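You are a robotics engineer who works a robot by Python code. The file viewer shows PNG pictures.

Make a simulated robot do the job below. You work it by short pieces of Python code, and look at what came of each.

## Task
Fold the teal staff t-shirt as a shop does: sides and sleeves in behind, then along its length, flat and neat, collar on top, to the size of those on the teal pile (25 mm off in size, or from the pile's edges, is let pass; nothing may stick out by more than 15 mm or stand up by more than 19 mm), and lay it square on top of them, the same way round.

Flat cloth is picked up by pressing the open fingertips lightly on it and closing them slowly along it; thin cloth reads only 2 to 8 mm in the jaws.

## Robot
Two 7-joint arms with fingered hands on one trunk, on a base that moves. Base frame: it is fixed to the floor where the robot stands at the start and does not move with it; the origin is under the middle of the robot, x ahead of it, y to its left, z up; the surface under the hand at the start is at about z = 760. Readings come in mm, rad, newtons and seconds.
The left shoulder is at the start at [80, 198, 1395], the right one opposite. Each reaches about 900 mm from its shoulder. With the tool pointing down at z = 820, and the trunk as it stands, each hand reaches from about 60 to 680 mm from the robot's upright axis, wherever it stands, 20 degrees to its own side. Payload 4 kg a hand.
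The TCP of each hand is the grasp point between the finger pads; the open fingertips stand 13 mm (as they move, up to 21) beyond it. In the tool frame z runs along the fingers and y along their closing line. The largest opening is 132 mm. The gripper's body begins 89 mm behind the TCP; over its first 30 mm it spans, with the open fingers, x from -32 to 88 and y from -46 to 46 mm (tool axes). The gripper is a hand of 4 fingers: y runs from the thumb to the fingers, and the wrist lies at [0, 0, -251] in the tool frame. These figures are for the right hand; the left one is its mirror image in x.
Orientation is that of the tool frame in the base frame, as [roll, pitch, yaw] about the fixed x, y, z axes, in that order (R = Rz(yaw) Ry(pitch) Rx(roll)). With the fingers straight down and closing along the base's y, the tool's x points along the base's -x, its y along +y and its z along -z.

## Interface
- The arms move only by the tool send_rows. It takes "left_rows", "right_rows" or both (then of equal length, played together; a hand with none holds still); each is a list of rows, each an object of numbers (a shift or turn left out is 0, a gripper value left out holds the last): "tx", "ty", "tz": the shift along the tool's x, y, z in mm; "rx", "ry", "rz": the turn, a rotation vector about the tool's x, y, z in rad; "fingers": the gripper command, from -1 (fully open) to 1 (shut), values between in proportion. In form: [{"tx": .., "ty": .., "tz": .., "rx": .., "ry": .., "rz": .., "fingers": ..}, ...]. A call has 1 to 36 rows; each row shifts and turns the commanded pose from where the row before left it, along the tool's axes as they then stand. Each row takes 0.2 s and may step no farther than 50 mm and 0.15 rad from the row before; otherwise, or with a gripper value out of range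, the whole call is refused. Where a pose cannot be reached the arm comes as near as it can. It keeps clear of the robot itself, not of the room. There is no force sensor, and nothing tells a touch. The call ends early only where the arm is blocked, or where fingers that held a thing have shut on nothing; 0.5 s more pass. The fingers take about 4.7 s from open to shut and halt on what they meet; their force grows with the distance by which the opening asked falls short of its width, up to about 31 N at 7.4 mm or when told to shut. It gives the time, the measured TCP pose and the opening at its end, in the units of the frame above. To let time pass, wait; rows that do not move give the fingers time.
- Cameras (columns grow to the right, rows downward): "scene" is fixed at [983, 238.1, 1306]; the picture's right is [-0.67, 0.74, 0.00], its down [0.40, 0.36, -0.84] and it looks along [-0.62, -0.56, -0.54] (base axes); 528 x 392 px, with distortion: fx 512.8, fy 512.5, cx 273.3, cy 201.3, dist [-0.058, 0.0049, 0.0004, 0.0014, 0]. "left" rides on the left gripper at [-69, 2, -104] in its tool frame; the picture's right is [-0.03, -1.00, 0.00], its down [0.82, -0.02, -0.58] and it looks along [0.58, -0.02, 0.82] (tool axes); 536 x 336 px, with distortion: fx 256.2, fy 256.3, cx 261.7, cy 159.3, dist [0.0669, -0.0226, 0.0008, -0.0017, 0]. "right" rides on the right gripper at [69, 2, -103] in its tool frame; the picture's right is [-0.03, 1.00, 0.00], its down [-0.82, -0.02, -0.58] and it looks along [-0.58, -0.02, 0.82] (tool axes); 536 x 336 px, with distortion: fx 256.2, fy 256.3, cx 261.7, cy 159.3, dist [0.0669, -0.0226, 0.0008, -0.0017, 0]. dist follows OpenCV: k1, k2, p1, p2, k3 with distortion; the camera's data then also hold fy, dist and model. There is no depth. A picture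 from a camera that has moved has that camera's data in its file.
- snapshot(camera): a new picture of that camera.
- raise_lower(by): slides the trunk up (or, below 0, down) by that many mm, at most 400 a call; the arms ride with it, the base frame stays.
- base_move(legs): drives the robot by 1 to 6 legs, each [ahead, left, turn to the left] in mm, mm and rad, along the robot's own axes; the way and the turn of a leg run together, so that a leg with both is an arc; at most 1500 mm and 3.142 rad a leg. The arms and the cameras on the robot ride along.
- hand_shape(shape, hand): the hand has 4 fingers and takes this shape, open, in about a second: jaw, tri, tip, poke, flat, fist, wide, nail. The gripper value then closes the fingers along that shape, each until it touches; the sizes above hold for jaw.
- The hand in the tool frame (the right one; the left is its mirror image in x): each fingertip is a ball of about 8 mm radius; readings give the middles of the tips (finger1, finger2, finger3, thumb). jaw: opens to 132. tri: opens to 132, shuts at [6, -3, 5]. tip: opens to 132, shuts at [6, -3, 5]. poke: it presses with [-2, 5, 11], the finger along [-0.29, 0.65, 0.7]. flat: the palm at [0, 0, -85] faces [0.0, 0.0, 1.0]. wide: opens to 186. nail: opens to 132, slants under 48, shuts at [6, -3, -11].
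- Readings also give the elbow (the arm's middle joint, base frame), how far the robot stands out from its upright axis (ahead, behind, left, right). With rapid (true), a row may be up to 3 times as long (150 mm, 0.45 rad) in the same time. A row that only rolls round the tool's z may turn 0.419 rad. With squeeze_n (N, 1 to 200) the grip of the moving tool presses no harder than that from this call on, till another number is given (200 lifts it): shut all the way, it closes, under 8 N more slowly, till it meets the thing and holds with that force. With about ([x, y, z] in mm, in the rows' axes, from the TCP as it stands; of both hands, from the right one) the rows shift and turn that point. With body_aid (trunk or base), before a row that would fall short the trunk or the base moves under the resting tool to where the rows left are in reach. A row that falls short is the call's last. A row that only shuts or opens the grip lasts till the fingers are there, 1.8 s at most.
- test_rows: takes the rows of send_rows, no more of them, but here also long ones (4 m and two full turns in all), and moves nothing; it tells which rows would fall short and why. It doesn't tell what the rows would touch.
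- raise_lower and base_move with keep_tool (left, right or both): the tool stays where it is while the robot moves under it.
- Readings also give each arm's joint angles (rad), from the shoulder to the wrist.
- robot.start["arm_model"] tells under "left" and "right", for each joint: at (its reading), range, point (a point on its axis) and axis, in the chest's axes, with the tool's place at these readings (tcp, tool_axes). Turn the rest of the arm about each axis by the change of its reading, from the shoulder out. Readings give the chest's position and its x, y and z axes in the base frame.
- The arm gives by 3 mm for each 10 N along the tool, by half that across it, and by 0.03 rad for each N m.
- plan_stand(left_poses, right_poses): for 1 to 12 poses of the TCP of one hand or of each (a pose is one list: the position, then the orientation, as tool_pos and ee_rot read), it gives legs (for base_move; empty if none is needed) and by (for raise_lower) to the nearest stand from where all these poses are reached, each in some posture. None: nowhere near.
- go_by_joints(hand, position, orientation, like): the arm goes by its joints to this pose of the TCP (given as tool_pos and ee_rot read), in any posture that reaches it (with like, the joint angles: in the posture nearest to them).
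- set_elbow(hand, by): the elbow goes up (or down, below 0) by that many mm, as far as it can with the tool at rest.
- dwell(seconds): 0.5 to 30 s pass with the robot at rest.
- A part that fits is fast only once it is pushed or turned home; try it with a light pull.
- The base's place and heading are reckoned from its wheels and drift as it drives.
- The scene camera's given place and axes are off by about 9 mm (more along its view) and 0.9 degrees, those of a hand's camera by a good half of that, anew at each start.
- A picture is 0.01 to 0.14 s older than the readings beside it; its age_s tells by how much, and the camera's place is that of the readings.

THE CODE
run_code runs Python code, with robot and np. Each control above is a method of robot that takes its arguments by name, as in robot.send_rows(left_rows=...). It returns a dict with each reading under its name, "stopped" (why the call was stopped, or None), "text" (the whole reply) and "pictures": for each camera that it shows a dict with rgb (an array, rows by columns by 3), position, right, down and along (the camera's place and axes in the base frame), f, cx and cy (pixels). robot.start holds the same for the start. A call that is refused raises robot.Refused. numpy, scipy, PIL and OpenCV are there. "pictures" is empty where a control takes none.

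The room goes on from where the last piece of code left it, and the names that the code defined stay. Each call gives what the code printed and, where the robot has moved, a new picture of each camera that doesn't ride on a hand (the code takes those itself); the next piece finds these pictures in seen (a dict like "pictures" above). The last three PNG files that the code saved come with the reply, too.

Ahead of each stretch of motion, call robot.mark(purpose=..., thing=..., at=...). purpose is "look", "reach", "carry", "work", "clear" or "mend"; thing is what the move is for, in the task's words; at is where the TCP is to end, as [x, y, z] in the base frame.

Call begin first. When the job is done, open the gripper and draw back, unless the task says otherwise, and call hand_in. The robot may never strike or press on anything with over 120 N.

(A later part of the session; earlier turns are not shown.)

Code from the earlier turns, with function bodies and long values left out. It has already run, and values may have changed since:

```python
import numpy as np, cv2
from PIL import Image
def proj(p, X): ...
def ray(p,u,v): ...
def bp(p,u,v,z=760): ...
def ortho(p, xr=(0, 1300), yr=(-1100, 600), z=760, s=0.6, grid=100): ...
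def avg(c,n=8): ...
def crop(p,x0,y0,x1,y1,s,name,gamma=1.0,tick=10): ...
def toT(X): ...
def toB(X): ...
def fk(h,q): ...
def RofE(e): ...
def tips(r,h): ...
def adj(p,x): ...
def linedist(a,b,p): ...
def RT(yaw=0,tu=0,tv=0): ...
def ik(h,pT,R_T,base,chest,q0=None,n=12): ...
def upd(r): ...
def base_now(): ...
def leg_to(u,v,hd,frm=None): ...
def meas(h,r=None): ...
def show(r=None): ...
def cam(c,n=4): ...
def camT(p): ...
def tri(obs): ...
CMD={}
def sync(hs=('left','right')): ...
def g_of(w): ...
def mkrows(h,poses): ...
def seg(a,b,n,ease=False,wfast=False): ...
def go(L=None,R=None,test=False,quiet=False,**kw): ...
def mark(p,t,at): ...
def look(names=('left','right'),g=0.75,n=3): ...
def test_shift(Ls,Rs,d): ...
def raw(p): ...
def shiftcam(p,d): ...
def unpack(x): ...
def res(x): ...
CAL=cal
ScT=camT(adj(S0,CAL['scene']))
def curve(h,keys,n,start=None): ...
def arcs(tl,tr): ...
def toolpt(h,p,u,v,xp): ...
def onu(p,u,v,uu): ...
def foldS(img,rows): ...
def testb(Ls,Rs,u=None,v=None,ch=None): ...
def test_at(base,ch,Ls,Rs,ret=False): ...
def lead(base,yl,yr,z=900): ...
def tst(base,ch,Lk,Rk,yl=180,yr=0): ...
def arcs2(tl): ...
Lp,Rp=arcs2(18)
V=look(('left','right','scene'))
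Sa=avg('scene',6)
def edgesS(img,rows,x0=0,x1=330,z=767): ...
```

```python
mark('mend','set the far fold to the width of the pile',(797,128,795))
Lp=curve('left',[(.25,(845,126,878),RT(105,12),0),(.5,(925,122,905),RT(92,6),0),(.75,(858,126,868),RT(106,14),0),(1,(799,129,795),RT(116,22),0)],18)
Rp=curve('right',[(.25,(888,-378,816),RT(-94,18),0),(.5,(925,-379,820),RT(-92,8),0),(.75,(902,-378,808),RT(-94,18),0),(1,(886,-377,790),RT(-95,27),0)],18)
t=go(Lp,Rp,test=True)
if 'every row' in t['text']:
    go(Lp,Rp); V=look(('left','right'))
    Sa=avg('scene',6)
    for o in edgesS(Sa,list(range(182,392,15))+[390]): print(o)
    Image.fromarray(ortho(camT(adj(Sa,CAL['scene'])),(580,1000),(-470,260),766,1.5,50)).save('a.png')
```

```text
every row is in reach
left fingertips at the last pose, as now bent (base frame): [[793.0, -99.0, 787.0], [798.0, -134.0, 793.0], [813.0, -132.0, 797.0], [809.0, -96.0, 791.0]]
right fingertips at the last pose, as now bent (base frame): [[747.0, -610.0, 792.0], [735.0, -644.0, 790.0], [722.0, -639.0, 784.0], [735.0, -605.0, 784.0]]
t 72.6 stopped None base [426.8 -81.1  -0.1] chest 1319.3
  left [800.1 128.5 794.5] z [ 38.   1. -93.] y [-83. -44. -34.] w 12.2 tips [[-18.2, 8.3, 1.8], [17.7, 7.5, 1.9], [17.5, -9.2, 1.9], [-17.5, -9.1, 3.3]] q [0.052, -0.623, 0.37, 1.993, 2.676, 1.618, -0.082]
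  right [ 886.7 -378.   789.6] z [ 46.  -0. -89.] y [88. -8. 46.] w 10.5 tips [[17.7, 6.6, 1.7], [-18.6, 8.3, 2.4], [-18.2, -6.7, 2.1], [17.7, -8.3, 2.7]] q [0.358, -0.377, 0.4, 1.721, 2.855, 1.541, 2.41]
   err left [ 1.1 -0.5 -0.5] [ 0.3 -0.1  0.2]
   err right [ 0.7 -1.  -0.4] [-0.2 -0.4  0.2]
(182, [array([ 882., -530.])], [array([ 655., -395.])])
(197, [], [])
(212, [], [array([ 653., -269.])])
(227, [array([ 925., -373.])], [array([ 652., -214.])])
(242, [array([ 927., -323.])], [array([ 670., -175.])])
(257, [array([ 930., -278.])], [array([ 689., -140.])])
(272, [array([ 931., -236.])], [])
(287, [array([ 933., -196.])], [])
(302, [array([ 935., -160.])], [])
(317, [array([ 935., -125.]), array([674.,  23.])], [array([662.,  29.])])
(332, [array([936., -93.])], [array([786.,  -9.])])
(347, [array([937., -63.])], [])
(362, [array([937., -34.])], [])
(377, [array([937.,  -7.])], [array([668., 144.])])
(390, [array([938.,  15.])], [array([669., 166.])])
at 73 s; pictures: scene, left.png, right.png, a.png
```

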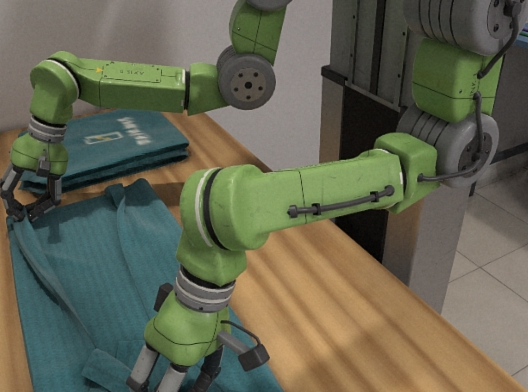

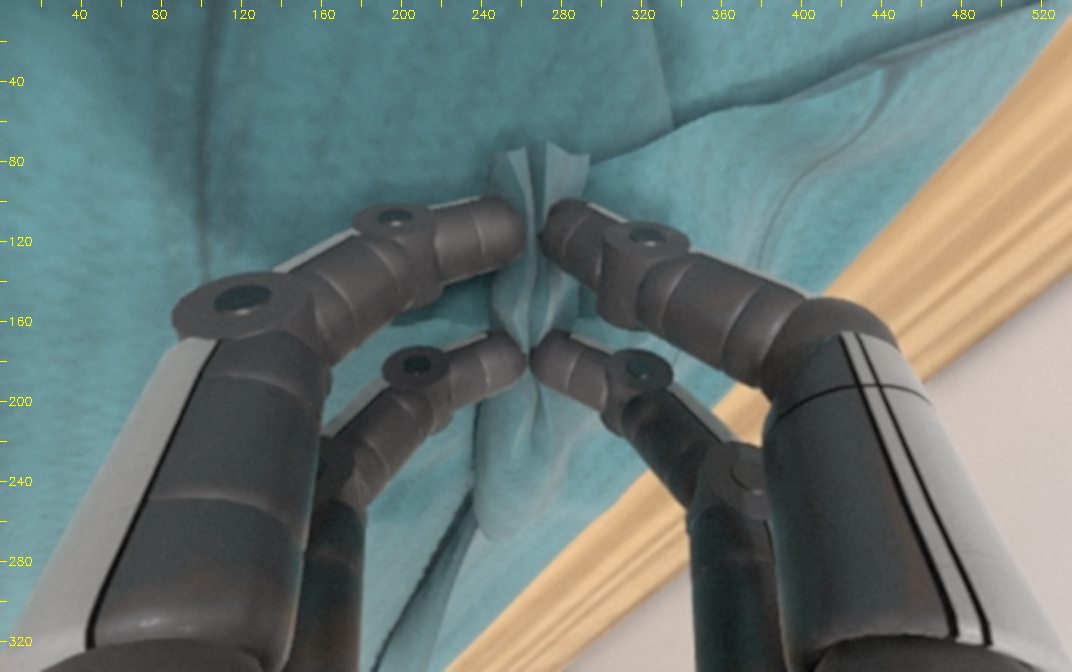

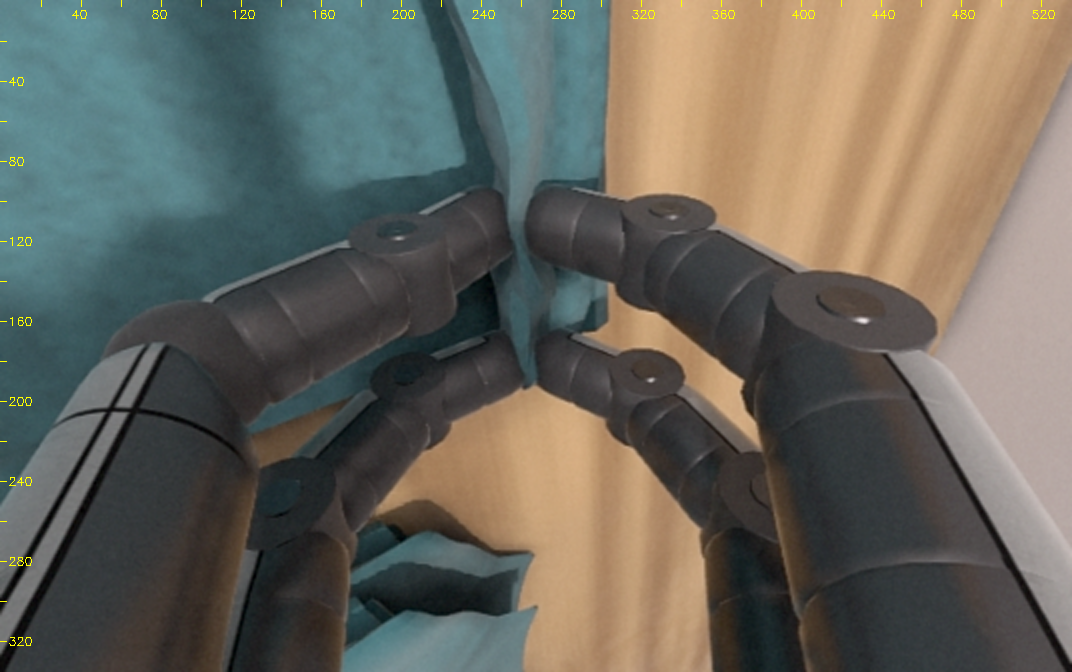

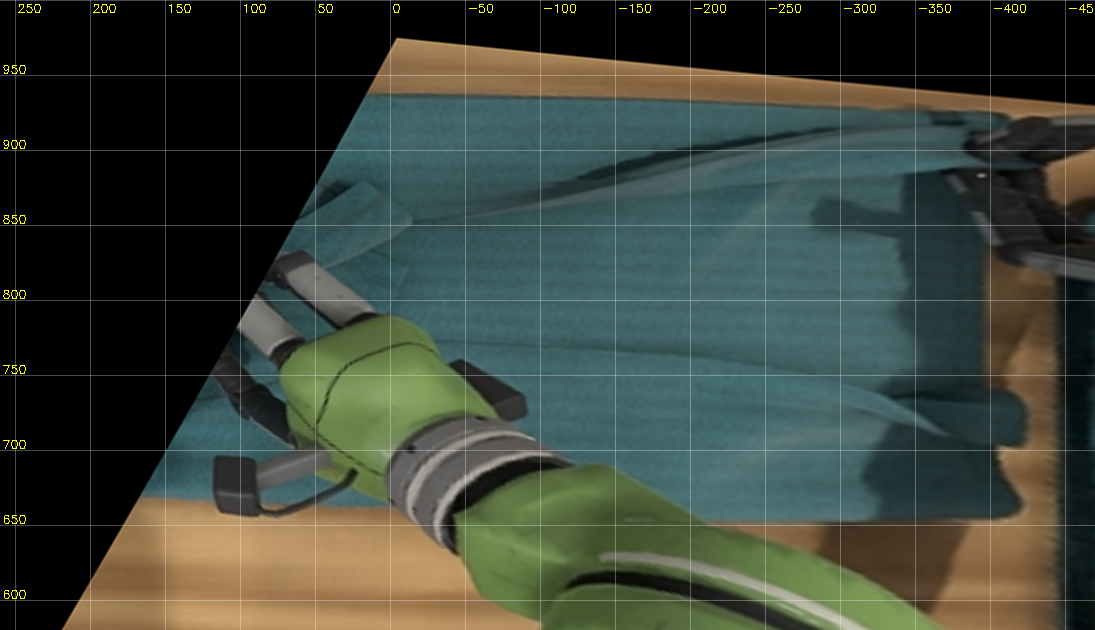

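```python
mark('clear','far flap of the teal t-shirt',(720,85,850))
Lp=seg(CMD['left'],((794,127,798),RT(116,22),28),5); Rp=seg(CMD['right'],((880,-377,792),RT(-95,27),28),5)
Lp+=[Lp[-1]]*2; Rp+=[Rp[-1]]*2
Lp+=curve('left',[(.5,(755,108,792),RT(116,8),32),(1,(715,90,791),RT(116,-4),36)],8,Lp[-1])
Rp+=curve('right',[(.5,(838,-376,788),RT(-95,10),32),(1,(795,-374,787),RT(-95,-2),36)],8,Rp[-1])
Lp+=seg(Lp[-1],((725,90,870),RT(125,0),50),4); Rp+=seg(Rp[-1],((800,-374,870),RT(-80,0),50),4)
t=go(Lp,Rp,test=True)
if 'every row' in t['text']:
    go(Lp,Rp); V=look(('left','right','scene'))
```

```text
every row is in reach
left fingertips at the last pose, as now bent (base frame): [[706.0, -116.0, 867.0], [718.0, -150.0, 867.0], [734.0, -145.0, 866.0], [722.0, -111.0, 866.0]]
right fingertips at the last pose, as now bent (base frame): [[661.0, -579.0, 867.0], [658.0, -615.0, 866.0], [643.0, -613.0, 867.0], [646.0, -577.0, 866.0]]
t 77.2 stopped None base [426.8 -81.1  -0.1] chest 1319.2
  left [726.   88.5 868.9] z [   0.    0. -100.] y [-82. -58.  -0.] w 49.0 tips [[-18.0, 33.2, 5.7], [18.2, 32.2, 5.8], [17.8, -33.0, 6.0], [-17.6, -32.5, 4.8]] q [-0.129, -0.757, 0.812, 1.93, 2.059, 2.618, -0.337]
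  right [ 800.  -375.1  868.8] z [   0.   -0. -100.] y [98. 18.  0.] w 49.6 tips [[18.1, 31.3, 4.9], [-18.3, 33.6, 6.1], [-18.4, -33.2, 5.2], [18.1, -33.7, 5.0]] q [0.314, -0.527, 0.932, 1.569, 2.082, 2.59, 1.59]
   err left [ 1.  -1.5 -1.1] [ 0.1 -0.   0.2]
   err right [ 0.  -1.1 -1.2] [-0.3 -0.1  0.4]
at 77 s; pictures: scene, left.png, right.png, scene.png
```

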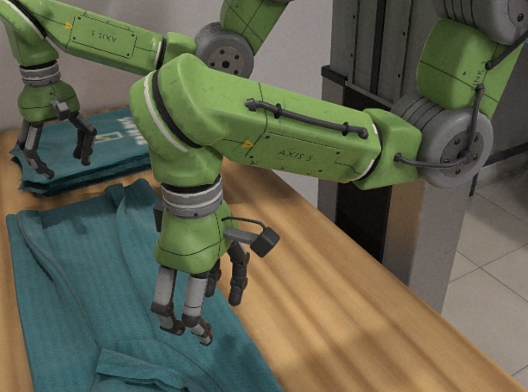

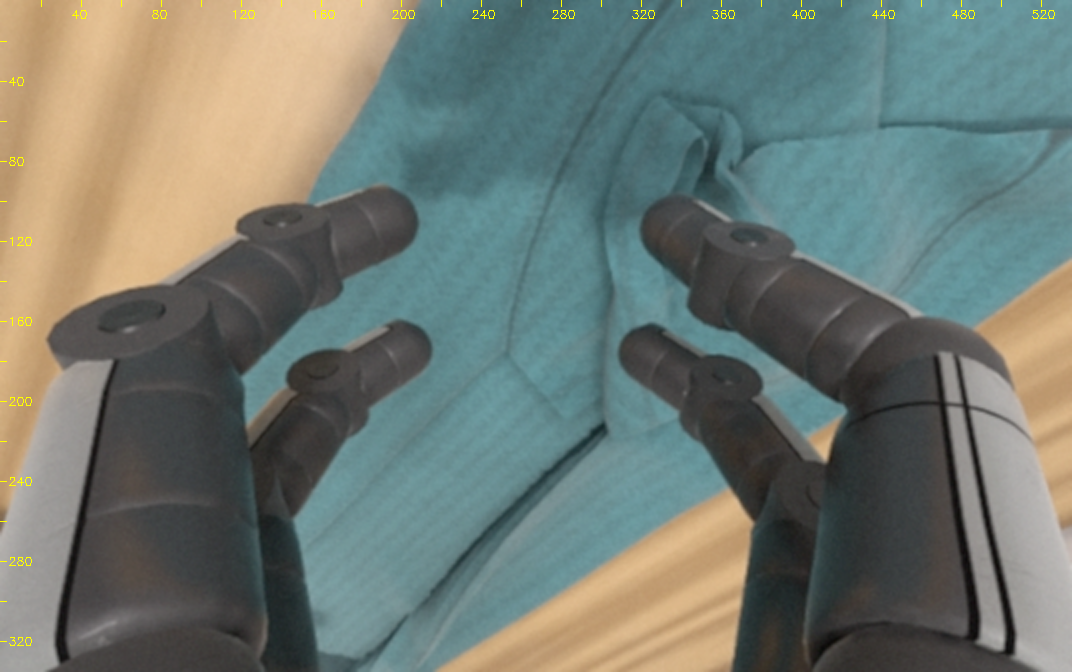

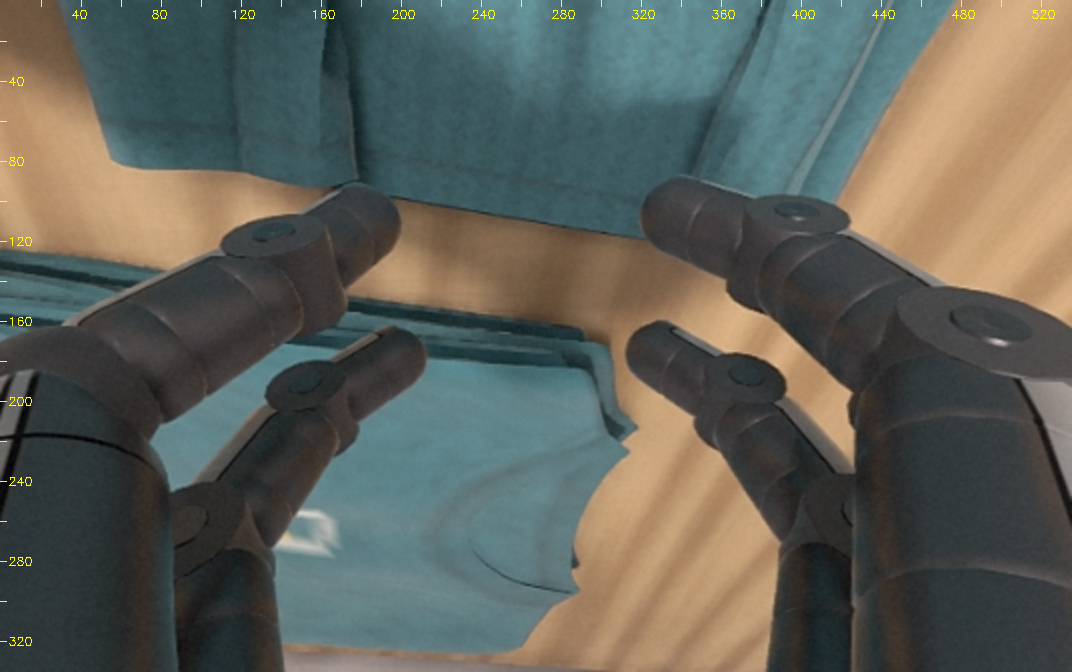

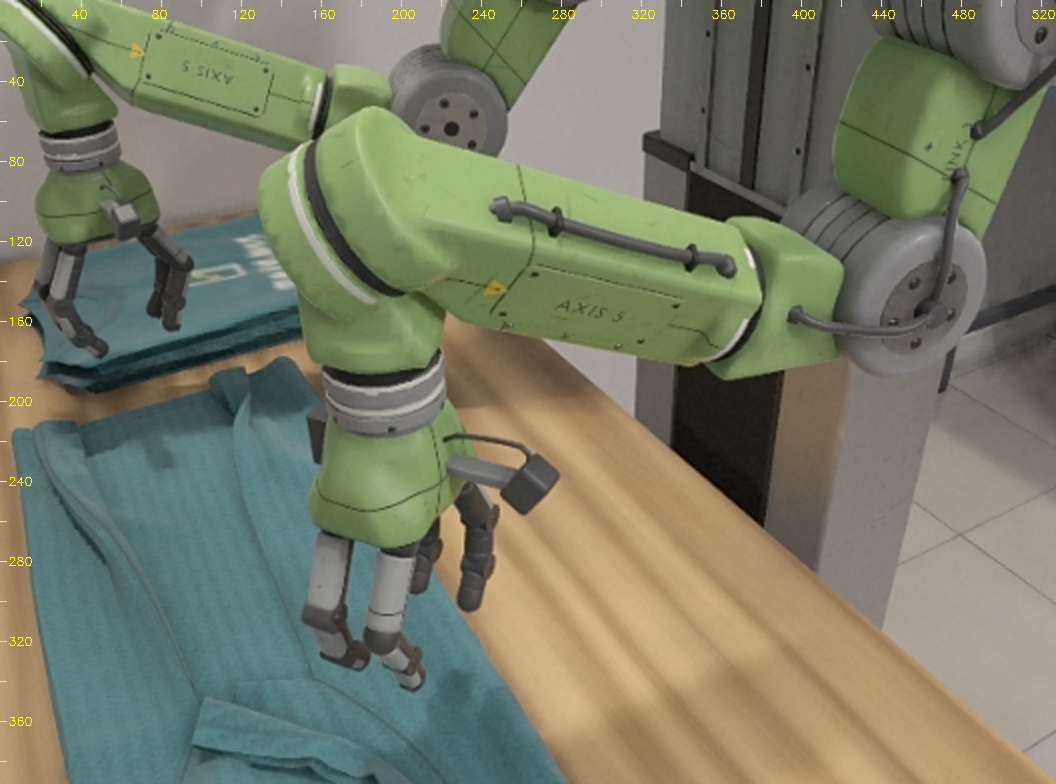

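```python
Sa=avg('scene',8); La=avg('left',6); Ra=avg('right',6)
l=camT(adj(La,CAL['left'])); r_=camT(adj(Ra,CAL['right'])); s=camT(adj(Sa,CAL['scene']))
crop(Sa,0,170,220,392,4,'a.png',0.6)
Image.fromarray(np.vstack([ortho(l,(620,980),(-140,280),769,2.2,50)])).save('b.png')
Image.fromarray(np.vstack([ortho(r_,(520,980),(-800,-280),772,2,50)])).save('c.png')
print('near hem corner',tri([(r_,(56,80)),(s,(142,178))]),'E corner',tri([(r_,(177,92)),(s,(105,187))]))
print('cuff corner',tri([(l,(303,215)),(s,(102,350))]))
print('near sleeve corner',tri([(l,(279,208)),(s,(118,341))]),'pit',tri([(l,(253,177)),(s,(155,339))]))
```

```text
near hem corner (array([ 662. , -395.2,  782. ]), [3.8, 3.8]) E corner (array([ 740. , -390.9,  783.6]), [0.3, 0.3])
cuff corner (array([846.3,  -1.1, 774.9]), [1.6, 1.6])
near sleeve corner (array([823. , -13.1, 768. ]), [2.1, 2.1]) pit (array([777.1,   1.2, 760.8]), [2.4, 2.4])
at 77 s; pictures: a.png, b.png, c.png
```

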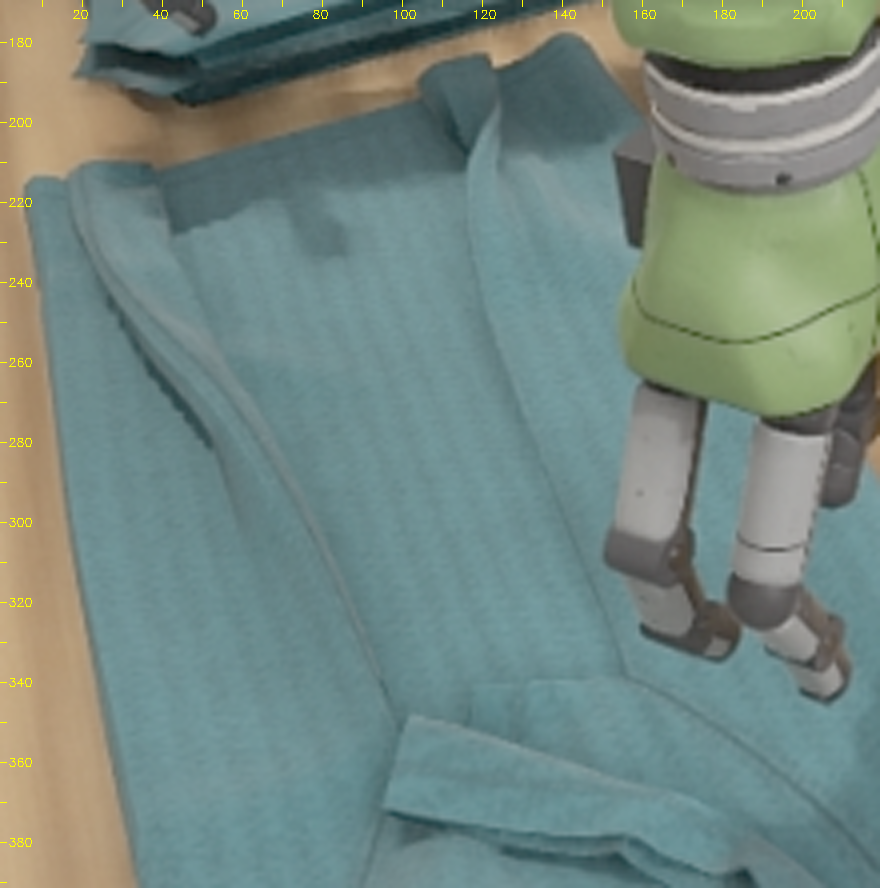

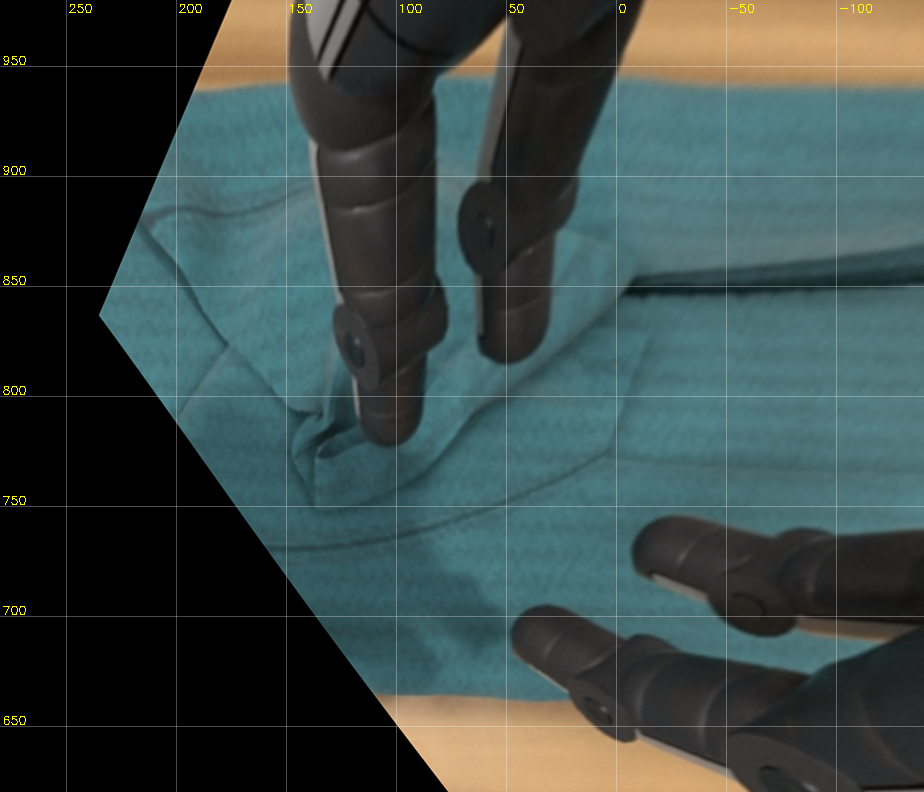

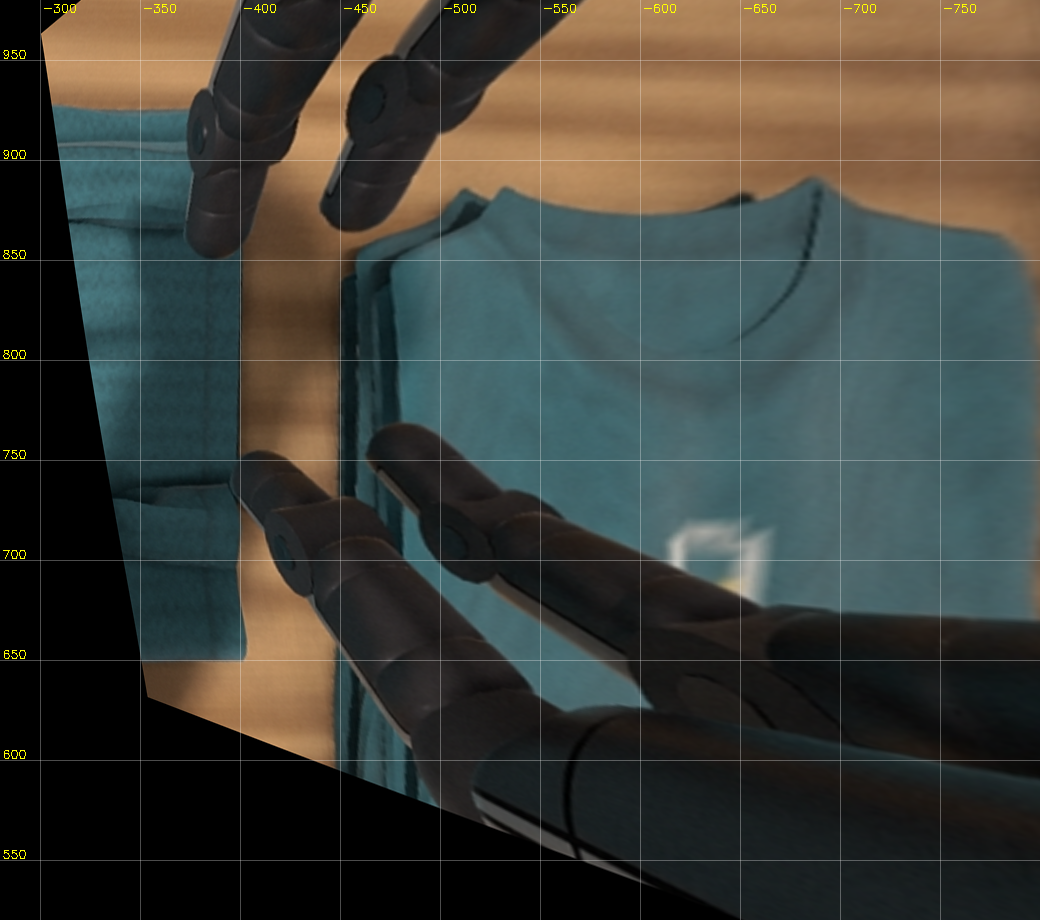

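```python
sync()
mark('work','brush the far cuff and hem edge flat',(758,19,785))
Lp=curve('left',[(.75,(855,100,815),RT(212),60),(1,(858,102,786),RT(218),60)],15)
Rp=curve('right',[(.75,(928,-335,820),RT(-5,18),60),(1,(932,-335,789.5),RT(0,20),60)],15)
Lp+=seg(Lp[-1],((758,19,785),RT(218),60),9); Rp+=seg(Rp[-1],((835,-335,788.5),RT(0,20),60),9)
Lp+=seg(Lp[-1],((745,0,870),RT(200),60),4); Rp+=seg(Rp[-1],((835,-345,870),RT(0,5),60),4)
t=go(Lp,Rp,test=True)
if 'every row' in t['text']:
    go(Lp,Rp); V=look(('left','right','scene'))
```

```text
every row is in reach
left fingertips at the last pose, as now bent (base frame): [[695.0, -255.0, 864.0], [731.0, -253.0, 865.0], [728.0, -187.0, 864.0], [692.0, -189.0, 865.0]]
right fingertips at the last pose, as now bent (base frame): [[687.0, -542.0, 864.0], [722.0, -552.0, 866.0], [702.0, -615.0, 867.0], [668.0, -604.0, 864.0]]
t 83.3 stopped None base [426.8 -81.   -0.1] chest 1322.1
  left [745.5   0.6 869.7] z [   1.    0. -100.] y [ 35. -94.   0.] w 58.8 tips [[-17.3, 36.7, 6.4], [17.7, 36.8, 5.2], [17.9, -38.6, 6.0], [-18.7, -38.2, 4.9]] q [-0.452, -0.449, 0.555, 1.962, 1.838, 2.866, 1.072]
  right [ 834.8 -345.6  870.5] z [   9.    1. -100.] y [  1. 100.   1.] w 59.8 tips [[17.5, 37.7, 4.9], [-17.7, 36.8, 5.1], [-17.8, -37.8, 4.7], [18.3, -37.9, 5.3]] q [0.218, -0.515, 0.941, 1.538, 2.257, 2.398, 0.459]
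   err left [ 0.5  0.6 -0.3] [ 0.  -0.3  0.2]
   err right [-0.2 -0.6  0.5] [ 0.3  0.  -0.3]
at 83 s; pictures: scene, left.png, right.png, scene.png
```

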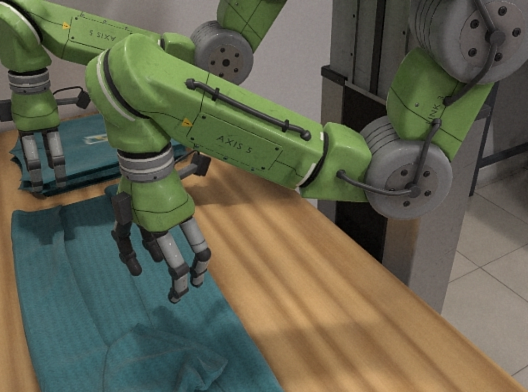

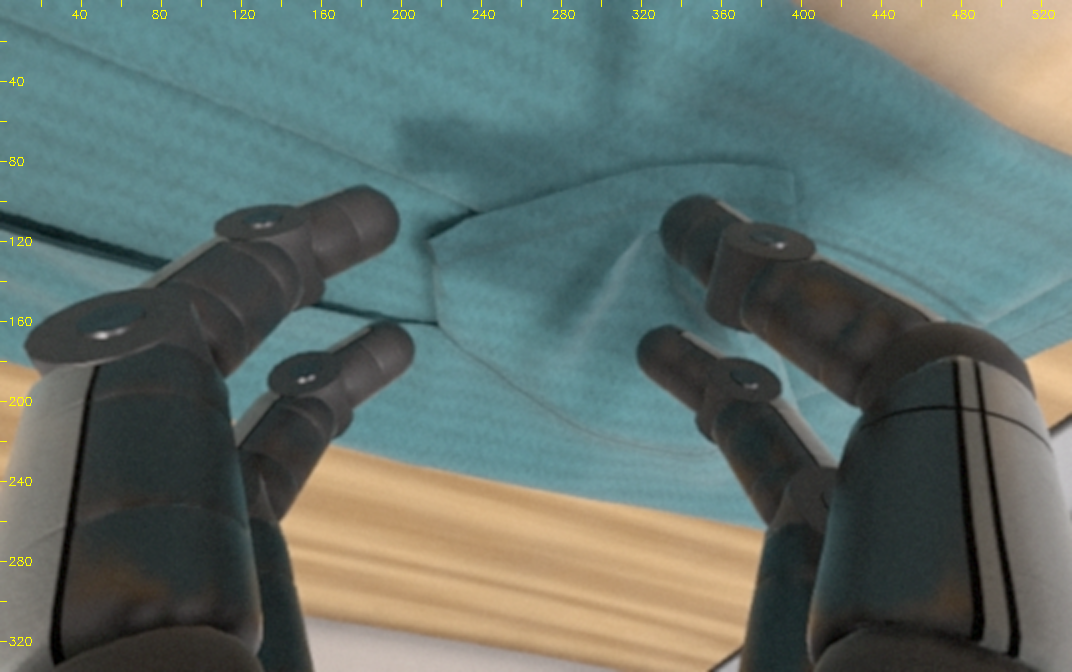

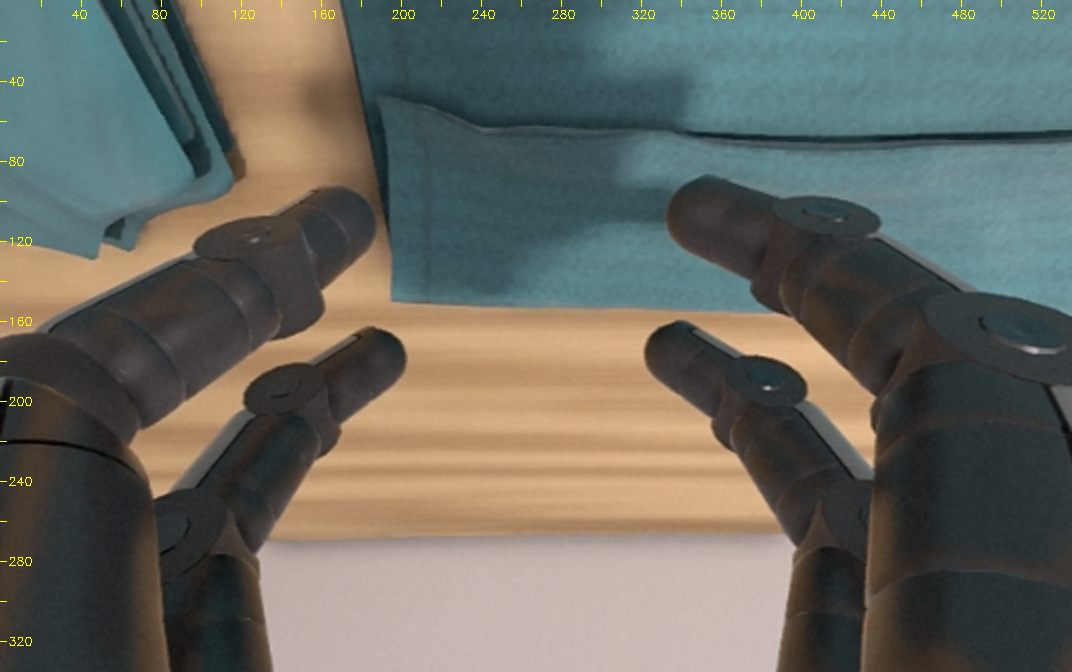

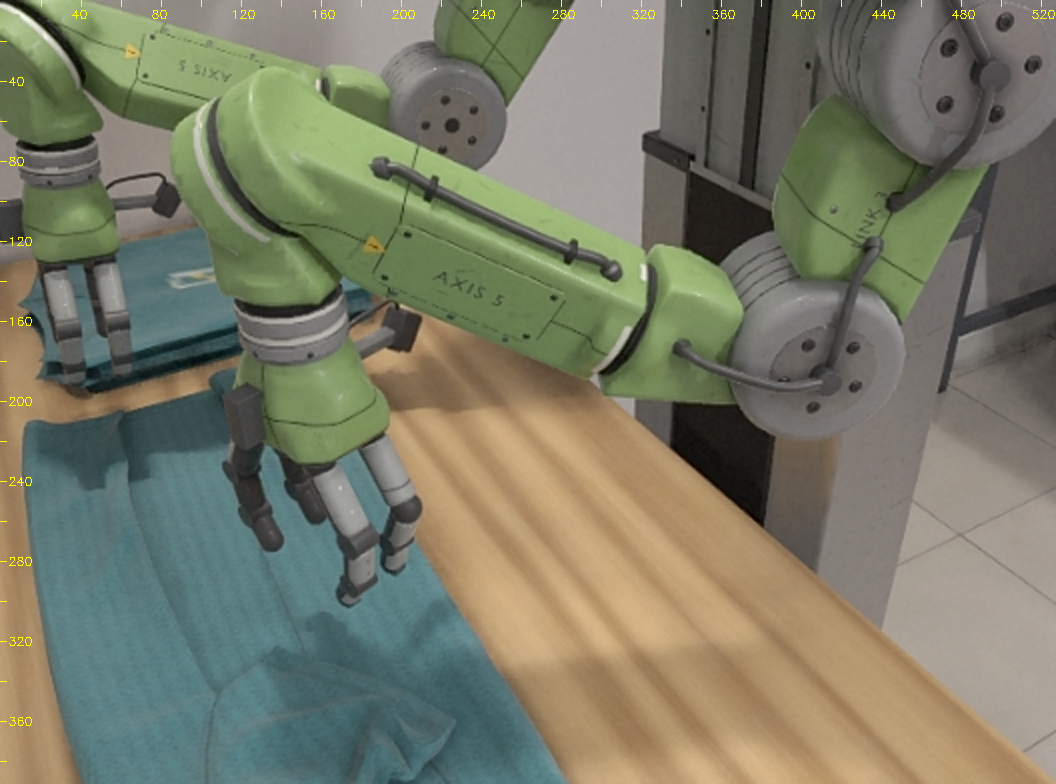

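```python
Sa=avg('scene',8); La=avg('left',6); l=camT(adj(La,CAL['left'])); r_=V['right']
for o in edgesS(Sa,list(range(212,392,15))+[390]): print(o)
crop(Sa,20,280,300,392,4,'a.png',0.6)
Image.fromarray(ortho(l,(620,1000),(-140,340),769,2.2,50)).save('b.png')
Image.fromarray(ortho(r_,(760,1000),(-480,-180),769,2.2,50)).save('c.png')
```

```text
(212, [array([ 911., -420.])], [])
(227, [array([ 920., -370.])], [])
(242, [array([ 923., -321.])], [])
(257, [array([ 926., -276.])], [])
(272, [array([ 929., -234.])], [array([659., -79.])])
(287, [array([ 931., -195.])], [array([660., -41.])])
(302, [array([ 932., -158.])], [array([662.,  -5.])])
(317, [array([ 932., -124.])], [array([662.,  30.])])
(332, [array([933., -91.])], [array([665.,  60.])])
(347, [array([933., -61.])], [array([664.,  91.])])
(362, [array([932., -32.])], [array([666., 119.])])
(377, [], [array([668., 144.])])
(390, [array([930.,  19.])], [array([669., 166.])])
at 83 s; pictures: a.png, b.png, c.png
```

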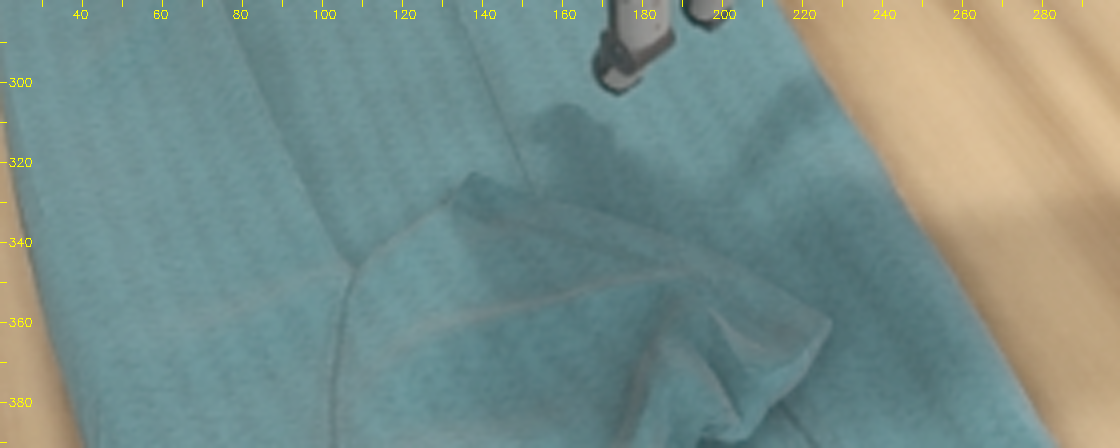

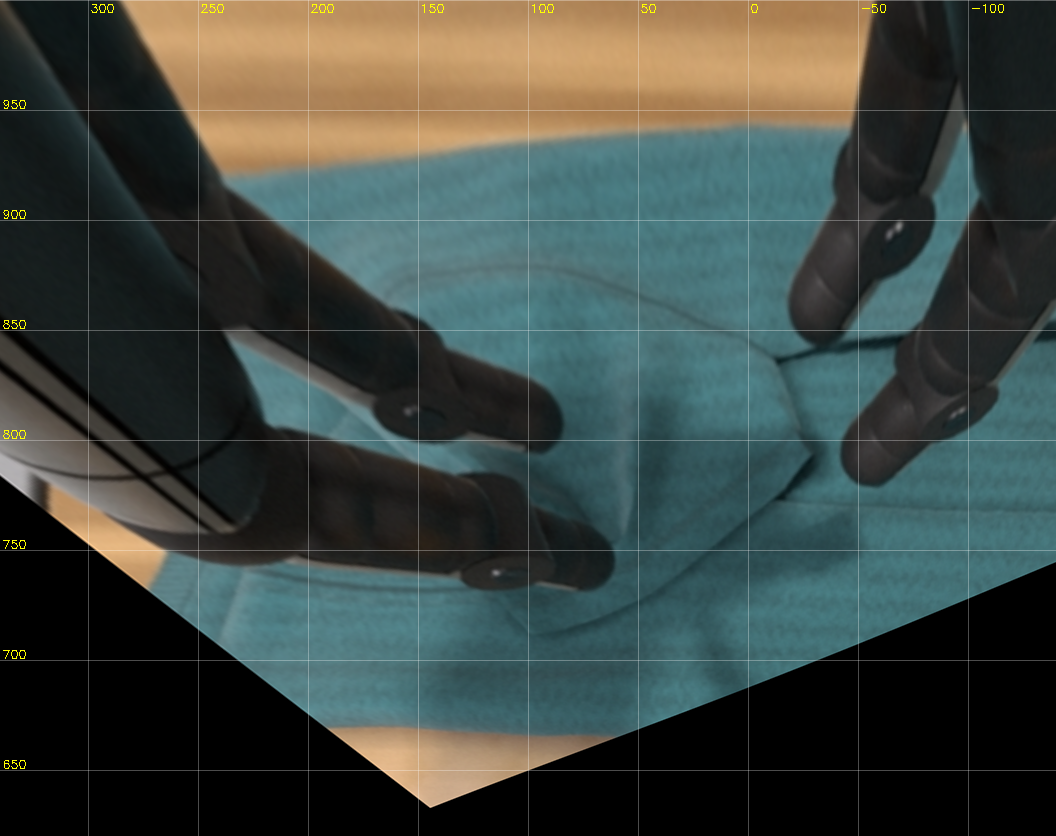

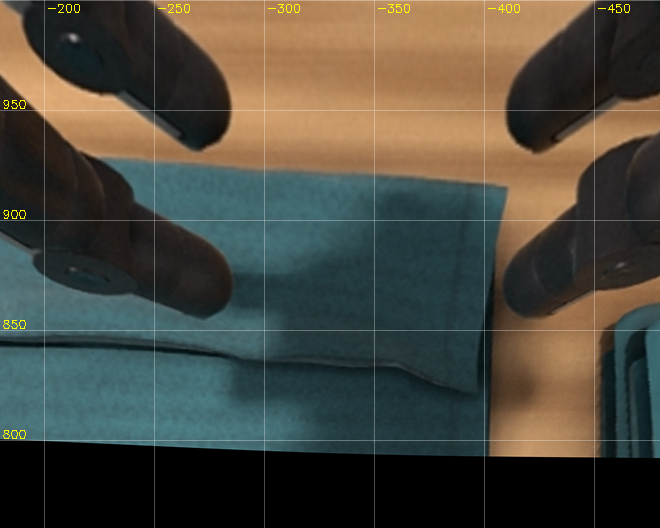

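```python
mark('look','collar end of the teal t-shirt',(740,190,915))
Lp=seg(CMD['left'],((742,190,915),RT(185,8),110),9,True,True)
t=go(Lp,test=True)
if 'every row' in t['text']:
    go(Lp); La=avg('left',6); l=camT(adj(La,CAL['left'])); crop(La,0,0,536,336,2,'a.png',0.8,20)
    Image.fromarray(ortho(l,(620,1000),(-20,400),767,2.2,50)).save('b.png')
```

```text
left hand would fall short: row 7 (row 7: the arm would meet the robot's body; short by 15.0 mm and 0.017 rad; another posture of the arm reaches the last pose; with body_aid the robot looks for a place from which the rows are in reach)
left fingertips at the last pose, as now bent (base frame): [[741.0, -71.0, 907.0], [775.0, -79.0, 913.0], [791.0, -6.0, 911.0], [757.0, 2.0, 907.0]]
at 83 s; pictures: scene
```

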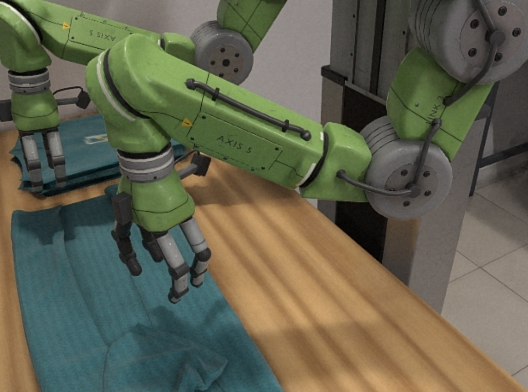

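```python
upd(robot.raise_lower(by=65)); sync()
Lp=seg(CMD['left'],((800,130,930),RT(265),110),10,True,True)
t=go(Lp,test=True)
if 'every row' in t['text']:
    go(Lp); La=avg('left',6); l=camT(adj(La,CAL['left'])); crop(La,0,0,536,336,2,'a.png',0.8,20)
    Image.fromarray(ortho(l,(620,1000),(-20,400),767,2.2,50)).save('b.png')
```

```text
every row is in reach
left fingertips at the last pose, as now bent (base frame): [[829.0, -144.0, 924.0], [842.0, -111.0, 925.0], [773.0, -83.0, 924.0], [759.0, -116.0, 925.0]]
t 87.2 stopped None base [426.8 -81.   -0.1] chest 1390.5
  left [799.6 130.5 930.2] z [  -1.   -0. -100.] y [100.  -8.  -1.] w 108.5 tips [[-17.6, 63.4, 5.0], [18.3, 63.3, 7.4], [18.0, -63.1, 4.2], [-18.5, -63.1, 5.1]] q [0.047, -0.319, 0.478, 1.897, 1.843, 2.868, 1.709]
  right [ 835.5 -345.3  935.1] z [   9.    0. -100.] y [  1. 100.   0.] w 59.8 tips [[17.5, 37.7, 4.9], [-17.7, 36.8, 5.1], [-17.8, -37.8, 4.7], [18.3, -37.9, 5.3]] q [0.216, -0.51, 0.927, 1.539, 2.265, 2.384, 0.469]
   err left [-0.4  0.5  0.2] [-0.1  0.3  0.2]
   err right [-0.1  0.4  0.6] [0. 0. 0.]
at 87 s; pictures: scene, a.png, b.png
```

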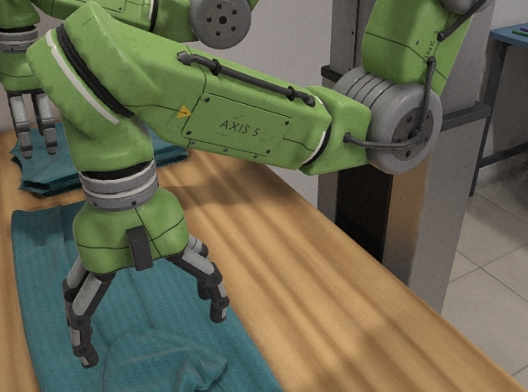

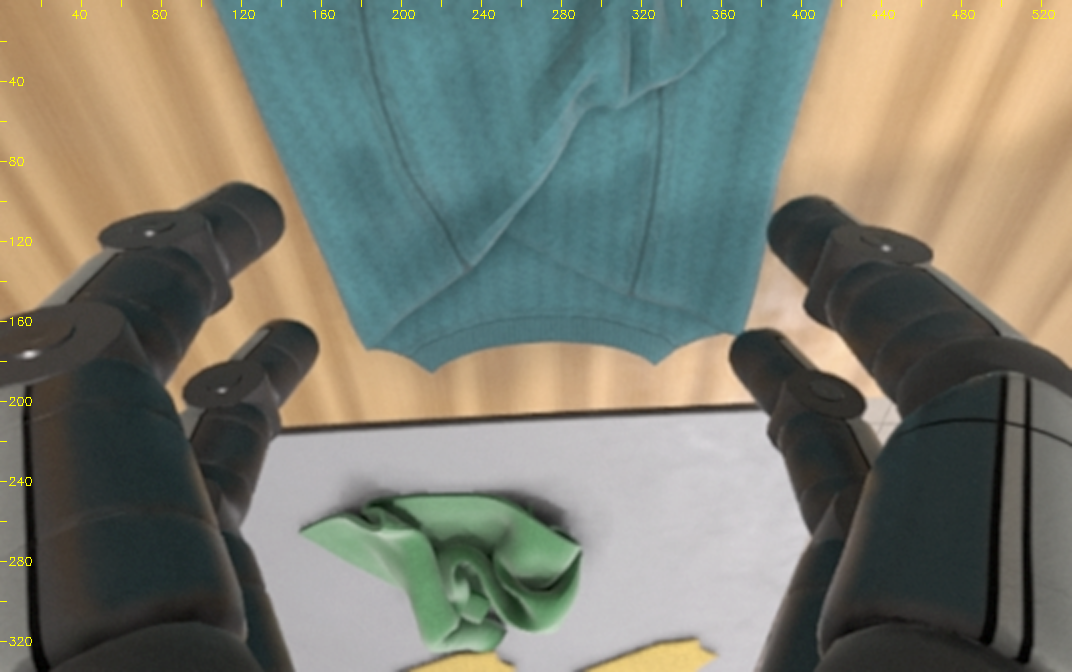

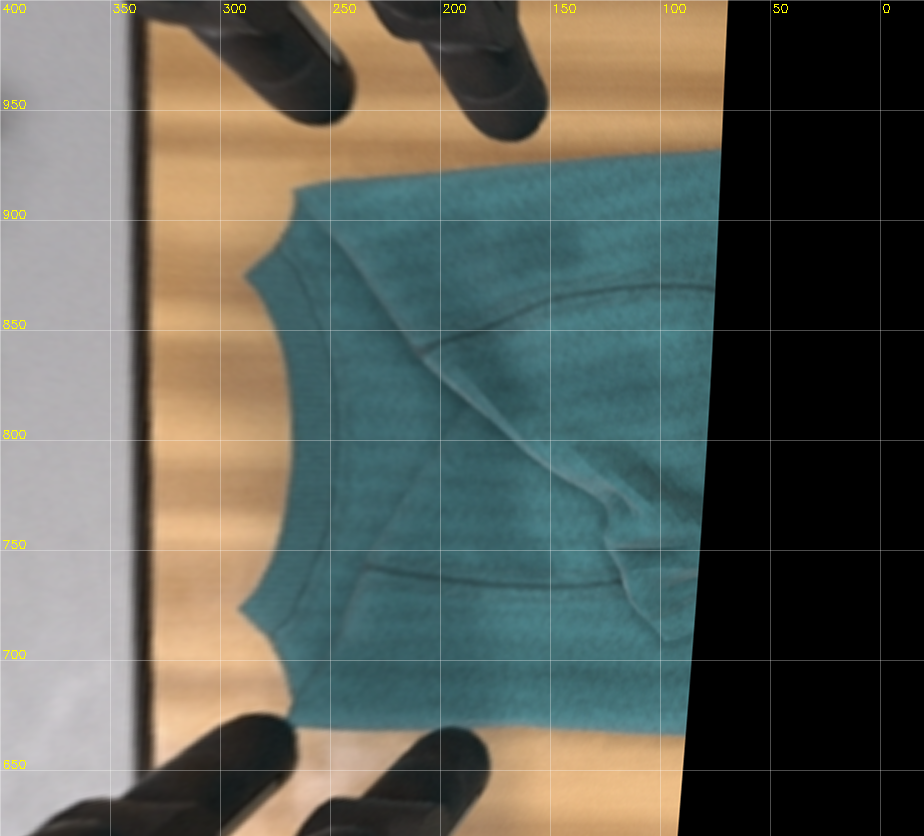

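```python
# A: left holds near, right slides far
for yl,tl in [(265,(0,0)),(265,(-10,0)),(265,(0,10)),(220,(0,0))]:
  for tr in [(20,0),(25,10),(15,20)]:
    Ls=[((720,185,850),RT(yl,*tl),30),((712,190,778),RT(yl,*tl),30)]
    Rs=[((860,0,880),RT(0,*tr),30),((880,165,830),RT(0,*tr),30),((880,165,785),RT(0,*tr),30),((930,175,785),RT(0,*tr),30)]
    print(yl,tl,tr,end=' '); test_at(base_now(),1390,Ls+Ls[-1:]*2,Rs)
print()
# B: right holds near, left slides far
for tr in [(0,25),(0,35),(-10,30),(-10,20)]:
  for tl in [(-15,0),(-15,-15)]:
    Ls=[((860,170,850),RT(270,*tl),30)]*2+[((850,168,783),RT(270,*tl),30),((900,178,783),RT(270,*tl),30)]
    Rs=[((760,0,880),RT(0,*tr),30),((700,150,830),RT(0,*tr),30),((700,150,790),RT(0,*tr),30),((700,150,790),RT(0,*tr),30)]
    print(tr,tl,end=' '); test_at(base_now(),1390,Ls,Rs)
```

```text
265 (0, 0) (20, 0) (np.float64(426.80897730346425), np.float64(-81.0441046169984), np.float64(-0.06062119246394123)) 1390 ['right hand would fall short: row 2, 3, 4 (row 2: the arm would meet the other arm; short by 37.0 mm and 0.0 rad; the last pose is in reach with the tr']
265 (0, 0) (25, 10) (np.float64(426.80897730346425), np.float64(-81.0441046169984), np.float64(-0.06062119246394123)) 1390 ['right hand would fall short: row 3, 4 (row 3: the arm would meet the other arm; short by 41.0 mm and 0.0 rad; the last pose is in reach with the trunk']
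265 (0, 0) (15, 20) (np.float64(426.80897730346425), np.float64(-81.0441046169984), np.float64(-0.06062119246394123)) 1390 ['right hand would fall short: row 3, 4 (row 3: joint 5 at its end (1 is at the shoulder); short by 6.0 mm and 0.0 rad; the last pose is in reach with t']
265 (-10, 0) (20, 0) (np.float64(426.80897730346425), np.float64(-81.0441046169984), np.float64(-0.06062119246394123)) 1390 ['right hand would fall short: row 2, 3, 4 (row 2: the arm would meet the other arm; short by 58.0 mm and 0.0 rad; the last pose is in reach with the tr']
265 (-10, 0) (25, 10) (np.float64(426.80897730346425), np.float64(-81.0441046169984), np.float64(-0.06062119246394123)) 1390 ['right hand would fall short: row 2, 3, 4 (row 2: the arm would meet the other arm; short by 24.0 mm and 0.0 rad; the last pose is in reach with the tr']
265 (-10, 0) (15, 20) (np.float64(426.80897730346425), np.float64(-81.0441046169984), np.float64(-0.06062119246394123)) 1390 ['right hand would fall short: row 3, 4 (row 3: joint 5 at its end (1 is at the shoulder); short by 6.0 mm and 0.0 rad; the last pose is in reach with t']
265 (0, 10) (20, 0) (np.float64(426.80897730346425), np.float64(-81.0441046169984), np.float64(-0.06062119246394123)) 1390 ['right hand would fall short: row 2, 3, 4 (row 2: the arm would meet the other arm; short by 91.0 mm and 0.0 rad; the last pose is in reach with the tr']
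265 (0, 10) (25, 10) (np.float64(426.80897730346425), np.float64(-81.0441046169984), np.float64(-0.06062119246394123)) 1390 ['right hand would fall short: row 2, 3, 4 (row 2: the arm would meet the other arm; short by 49.0 mm and 0.0 rad; the last pose is in reach with the tr']
265 (0, 10) (15, 20) (np.float64(426.80897730346425), np.float64(-81.0441046169984), np.float64(-0.06062119246394123)) 1390 ['right hand would fall short: row 3, 4 (row 3: joint 5 at its end (1 is at the shoulder); short by 6.0 mm and 0.0 rad; the last pose is in reach with t']
220 (0, 0) (20, 0) (np.float64(426.80897730346425), np.float64(-81.0441046169984), np.float64(-0.06062119246394123)) 1390 ['right hand would fall short: row 2, 3, 4 (row 2: the arm would meet the other arm; short by 37.0 mm and 0.0 rad; the last pose is in reach with the tr']
220 (0, 0) (25, 10) (np.float64(426.80897730346425), np.float64(-81.0441046169984), np.float64(-0.06062119246394123)) 1390 ['right hand would fall short: row 3, 4 (row 3: the arm would meet the other arm; short by 41.0 mm and 0.0 rad; the last pose is in reach with the trunk']
220 (0, 0) (15, 20) (np.float64(426.80897730346425), np.float64(-81.0441046169984), np.float64(-0.06062119246394123)) 1390 ['right hand would fall short: row 3, 4 (row 3: joint 5 at its end (1 is at the shoulder); short by 6.0 mm and 0.0 rad; the last pose is in reach with t']

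(0, 25) (-15, 0) (np.float64(426.80897730346425), np.float64(-81.0441046169984), np.float64(-0.06062119246394123)) 1390 ['right hand would fall short: row 2, 3, 4 (row 2: joint 5 at its end (1 is at the shoulder); short by 134.0 mm and 0.0 rad; another posture of the arm ']
(0, 25) (-15, -15) (np.float64(426.80897730346425), np.float64(-81.0441046169984), np.float64(-0.06062119246394123)) 1390 ['right hand would fall short: row 2, 3, 4 (row 2: joint 5 at its end (1 is at the shoulder); short by 134.0 mm and 0.0 rad; another posture of the arm ']
(0, 35) (-15, 0) (np.float64(426.80897730346425), np.float64(-81.0441046169984), np.float64(-0.06062119246394123)) 1390 ['right hand would fall short: row 1, 2, 3, 4 (row 1: joint 5 at its end (1 is at the shoulder); short by 79.0 mm and 0.122 rad; another posture of the ']
(0, 35) (-15, -15) (np.float64(426.80897730346425), np.float64(-81.0441046169984), np.float64(-0.06062119246394123)) 1390 ['right hand would fall short: row 1, 2, 3, 4 (row 1: joint 5 at its end (1 is at the shoulder); short by 79.0 mm and 0.122 rad; another posture of the ']
(-10, 30) (-15, 0) (np.float64(426.80897730346425), np.float64(-81.0441046169984), np.float64(-0.06062119246394123)) 1390 ['right hand would fall short: row 1, 2, 3, 4 (row 1: joint 5 at its end (1 is at the shoulder); short by 31.0 mm and 0.052 rad; another posture of the ']
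(-10, 30) (-15, -15) (np.float64(426.80897730346425), np.float64(-81.0441046169984), np.float64(-0.06062119246394123)) 1390 ['right hand would fall short: row 1, 2, 3, 4 (row 1: joint 5 at its end (1 is at the shoulder); short by 31.0 mm and 0.052 rad; another posture of the ']
(-10, 20) (-15, 0) (np.float64(426.80897730346425), np.float64(-81.0441046169984), np.float64(-0.06062119246394123)) 1390 ['right hand would fall short: row 2, 3, 4 (row 2: joint 5 at its end (1 is at the shoulder); short by 59.0 mm and 0.0 rad; no clear posture reaches the']
(-10, 20) (-15, -15) (np.float64(426.80897730346425), np.float64(-81.0441046169984), np.float64(-0.06062119246394123)) 1390 ['right hand would fall short: row 2, 3, 4 (row 2: joint 5 at its end (1 is at the shoulder); short by 59.0 mm and 0.0 rad; no clear posture reaches the']
at 87 s; pictures: scene
```

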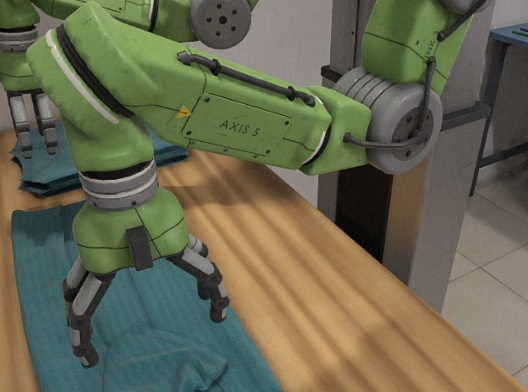

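```python
def g_of(w):
    g=float(np.clip(1-2*w/132.,-1,1)); return g if abs(g)>0.004 else -0.005
mark('mend','slide the far flap out to its line',(833,193,777))
Lp=curve('left',[(.75,(833,190,810),RT(270),68),(1,(833.5,193,777),RT(270),68)],11); Lp=[(p,Rm,68) for p,Rm,w in Lp]
t=go(Lp,test=True)
if 'every row' in t['text']:
    go(Lp); V=look(('left',))
```

```text
every row is in reach
left fingertips at the last pose, as now bent (base frame): [[907.0, -99.0, 772.0], [917.0, -65.0, 771.0], [797.0, -28.0, 772.0], [786.0, -62.0, 771.0]]
t 89.7 stopped None base [426.8 -81.1  -0.1] chest 1390.6
  left [833.7 193.  778.4] z [   0.   -0. -100.] y [100.  -0.   0.] w 67.7 tips [[-18.3, 41.5, 4.7], [18.2, 41.3, 5.2], [18.1, -42.0, 4.6], [-17.5, -41.4, 5.6]] q [0.23, 0.0, -0.031, 1.642, 2.503, 1.965, 2.265]
  right [ 835.3 -345.2  935.3] z [   9.    0. -100.] y [  1. 100.   0.] w 59.8 tips [[17.5, 37.7, 4.9], [-17.7, 36.8, 5.1], [-17.8, -37.8, 4.7], [18.3, -37.9, 5.3]] q [0.216, -0.51, 0.927, 1.539, 2.265, 2.384, 0.469]
   err left [ 0.2 -0.   1.4] [-0.2 -0.2 -0.1]
   err right [-0.2  0.4  0.8] [0. 0. 0.]
at 90 s; pictures: scene, left.png
```

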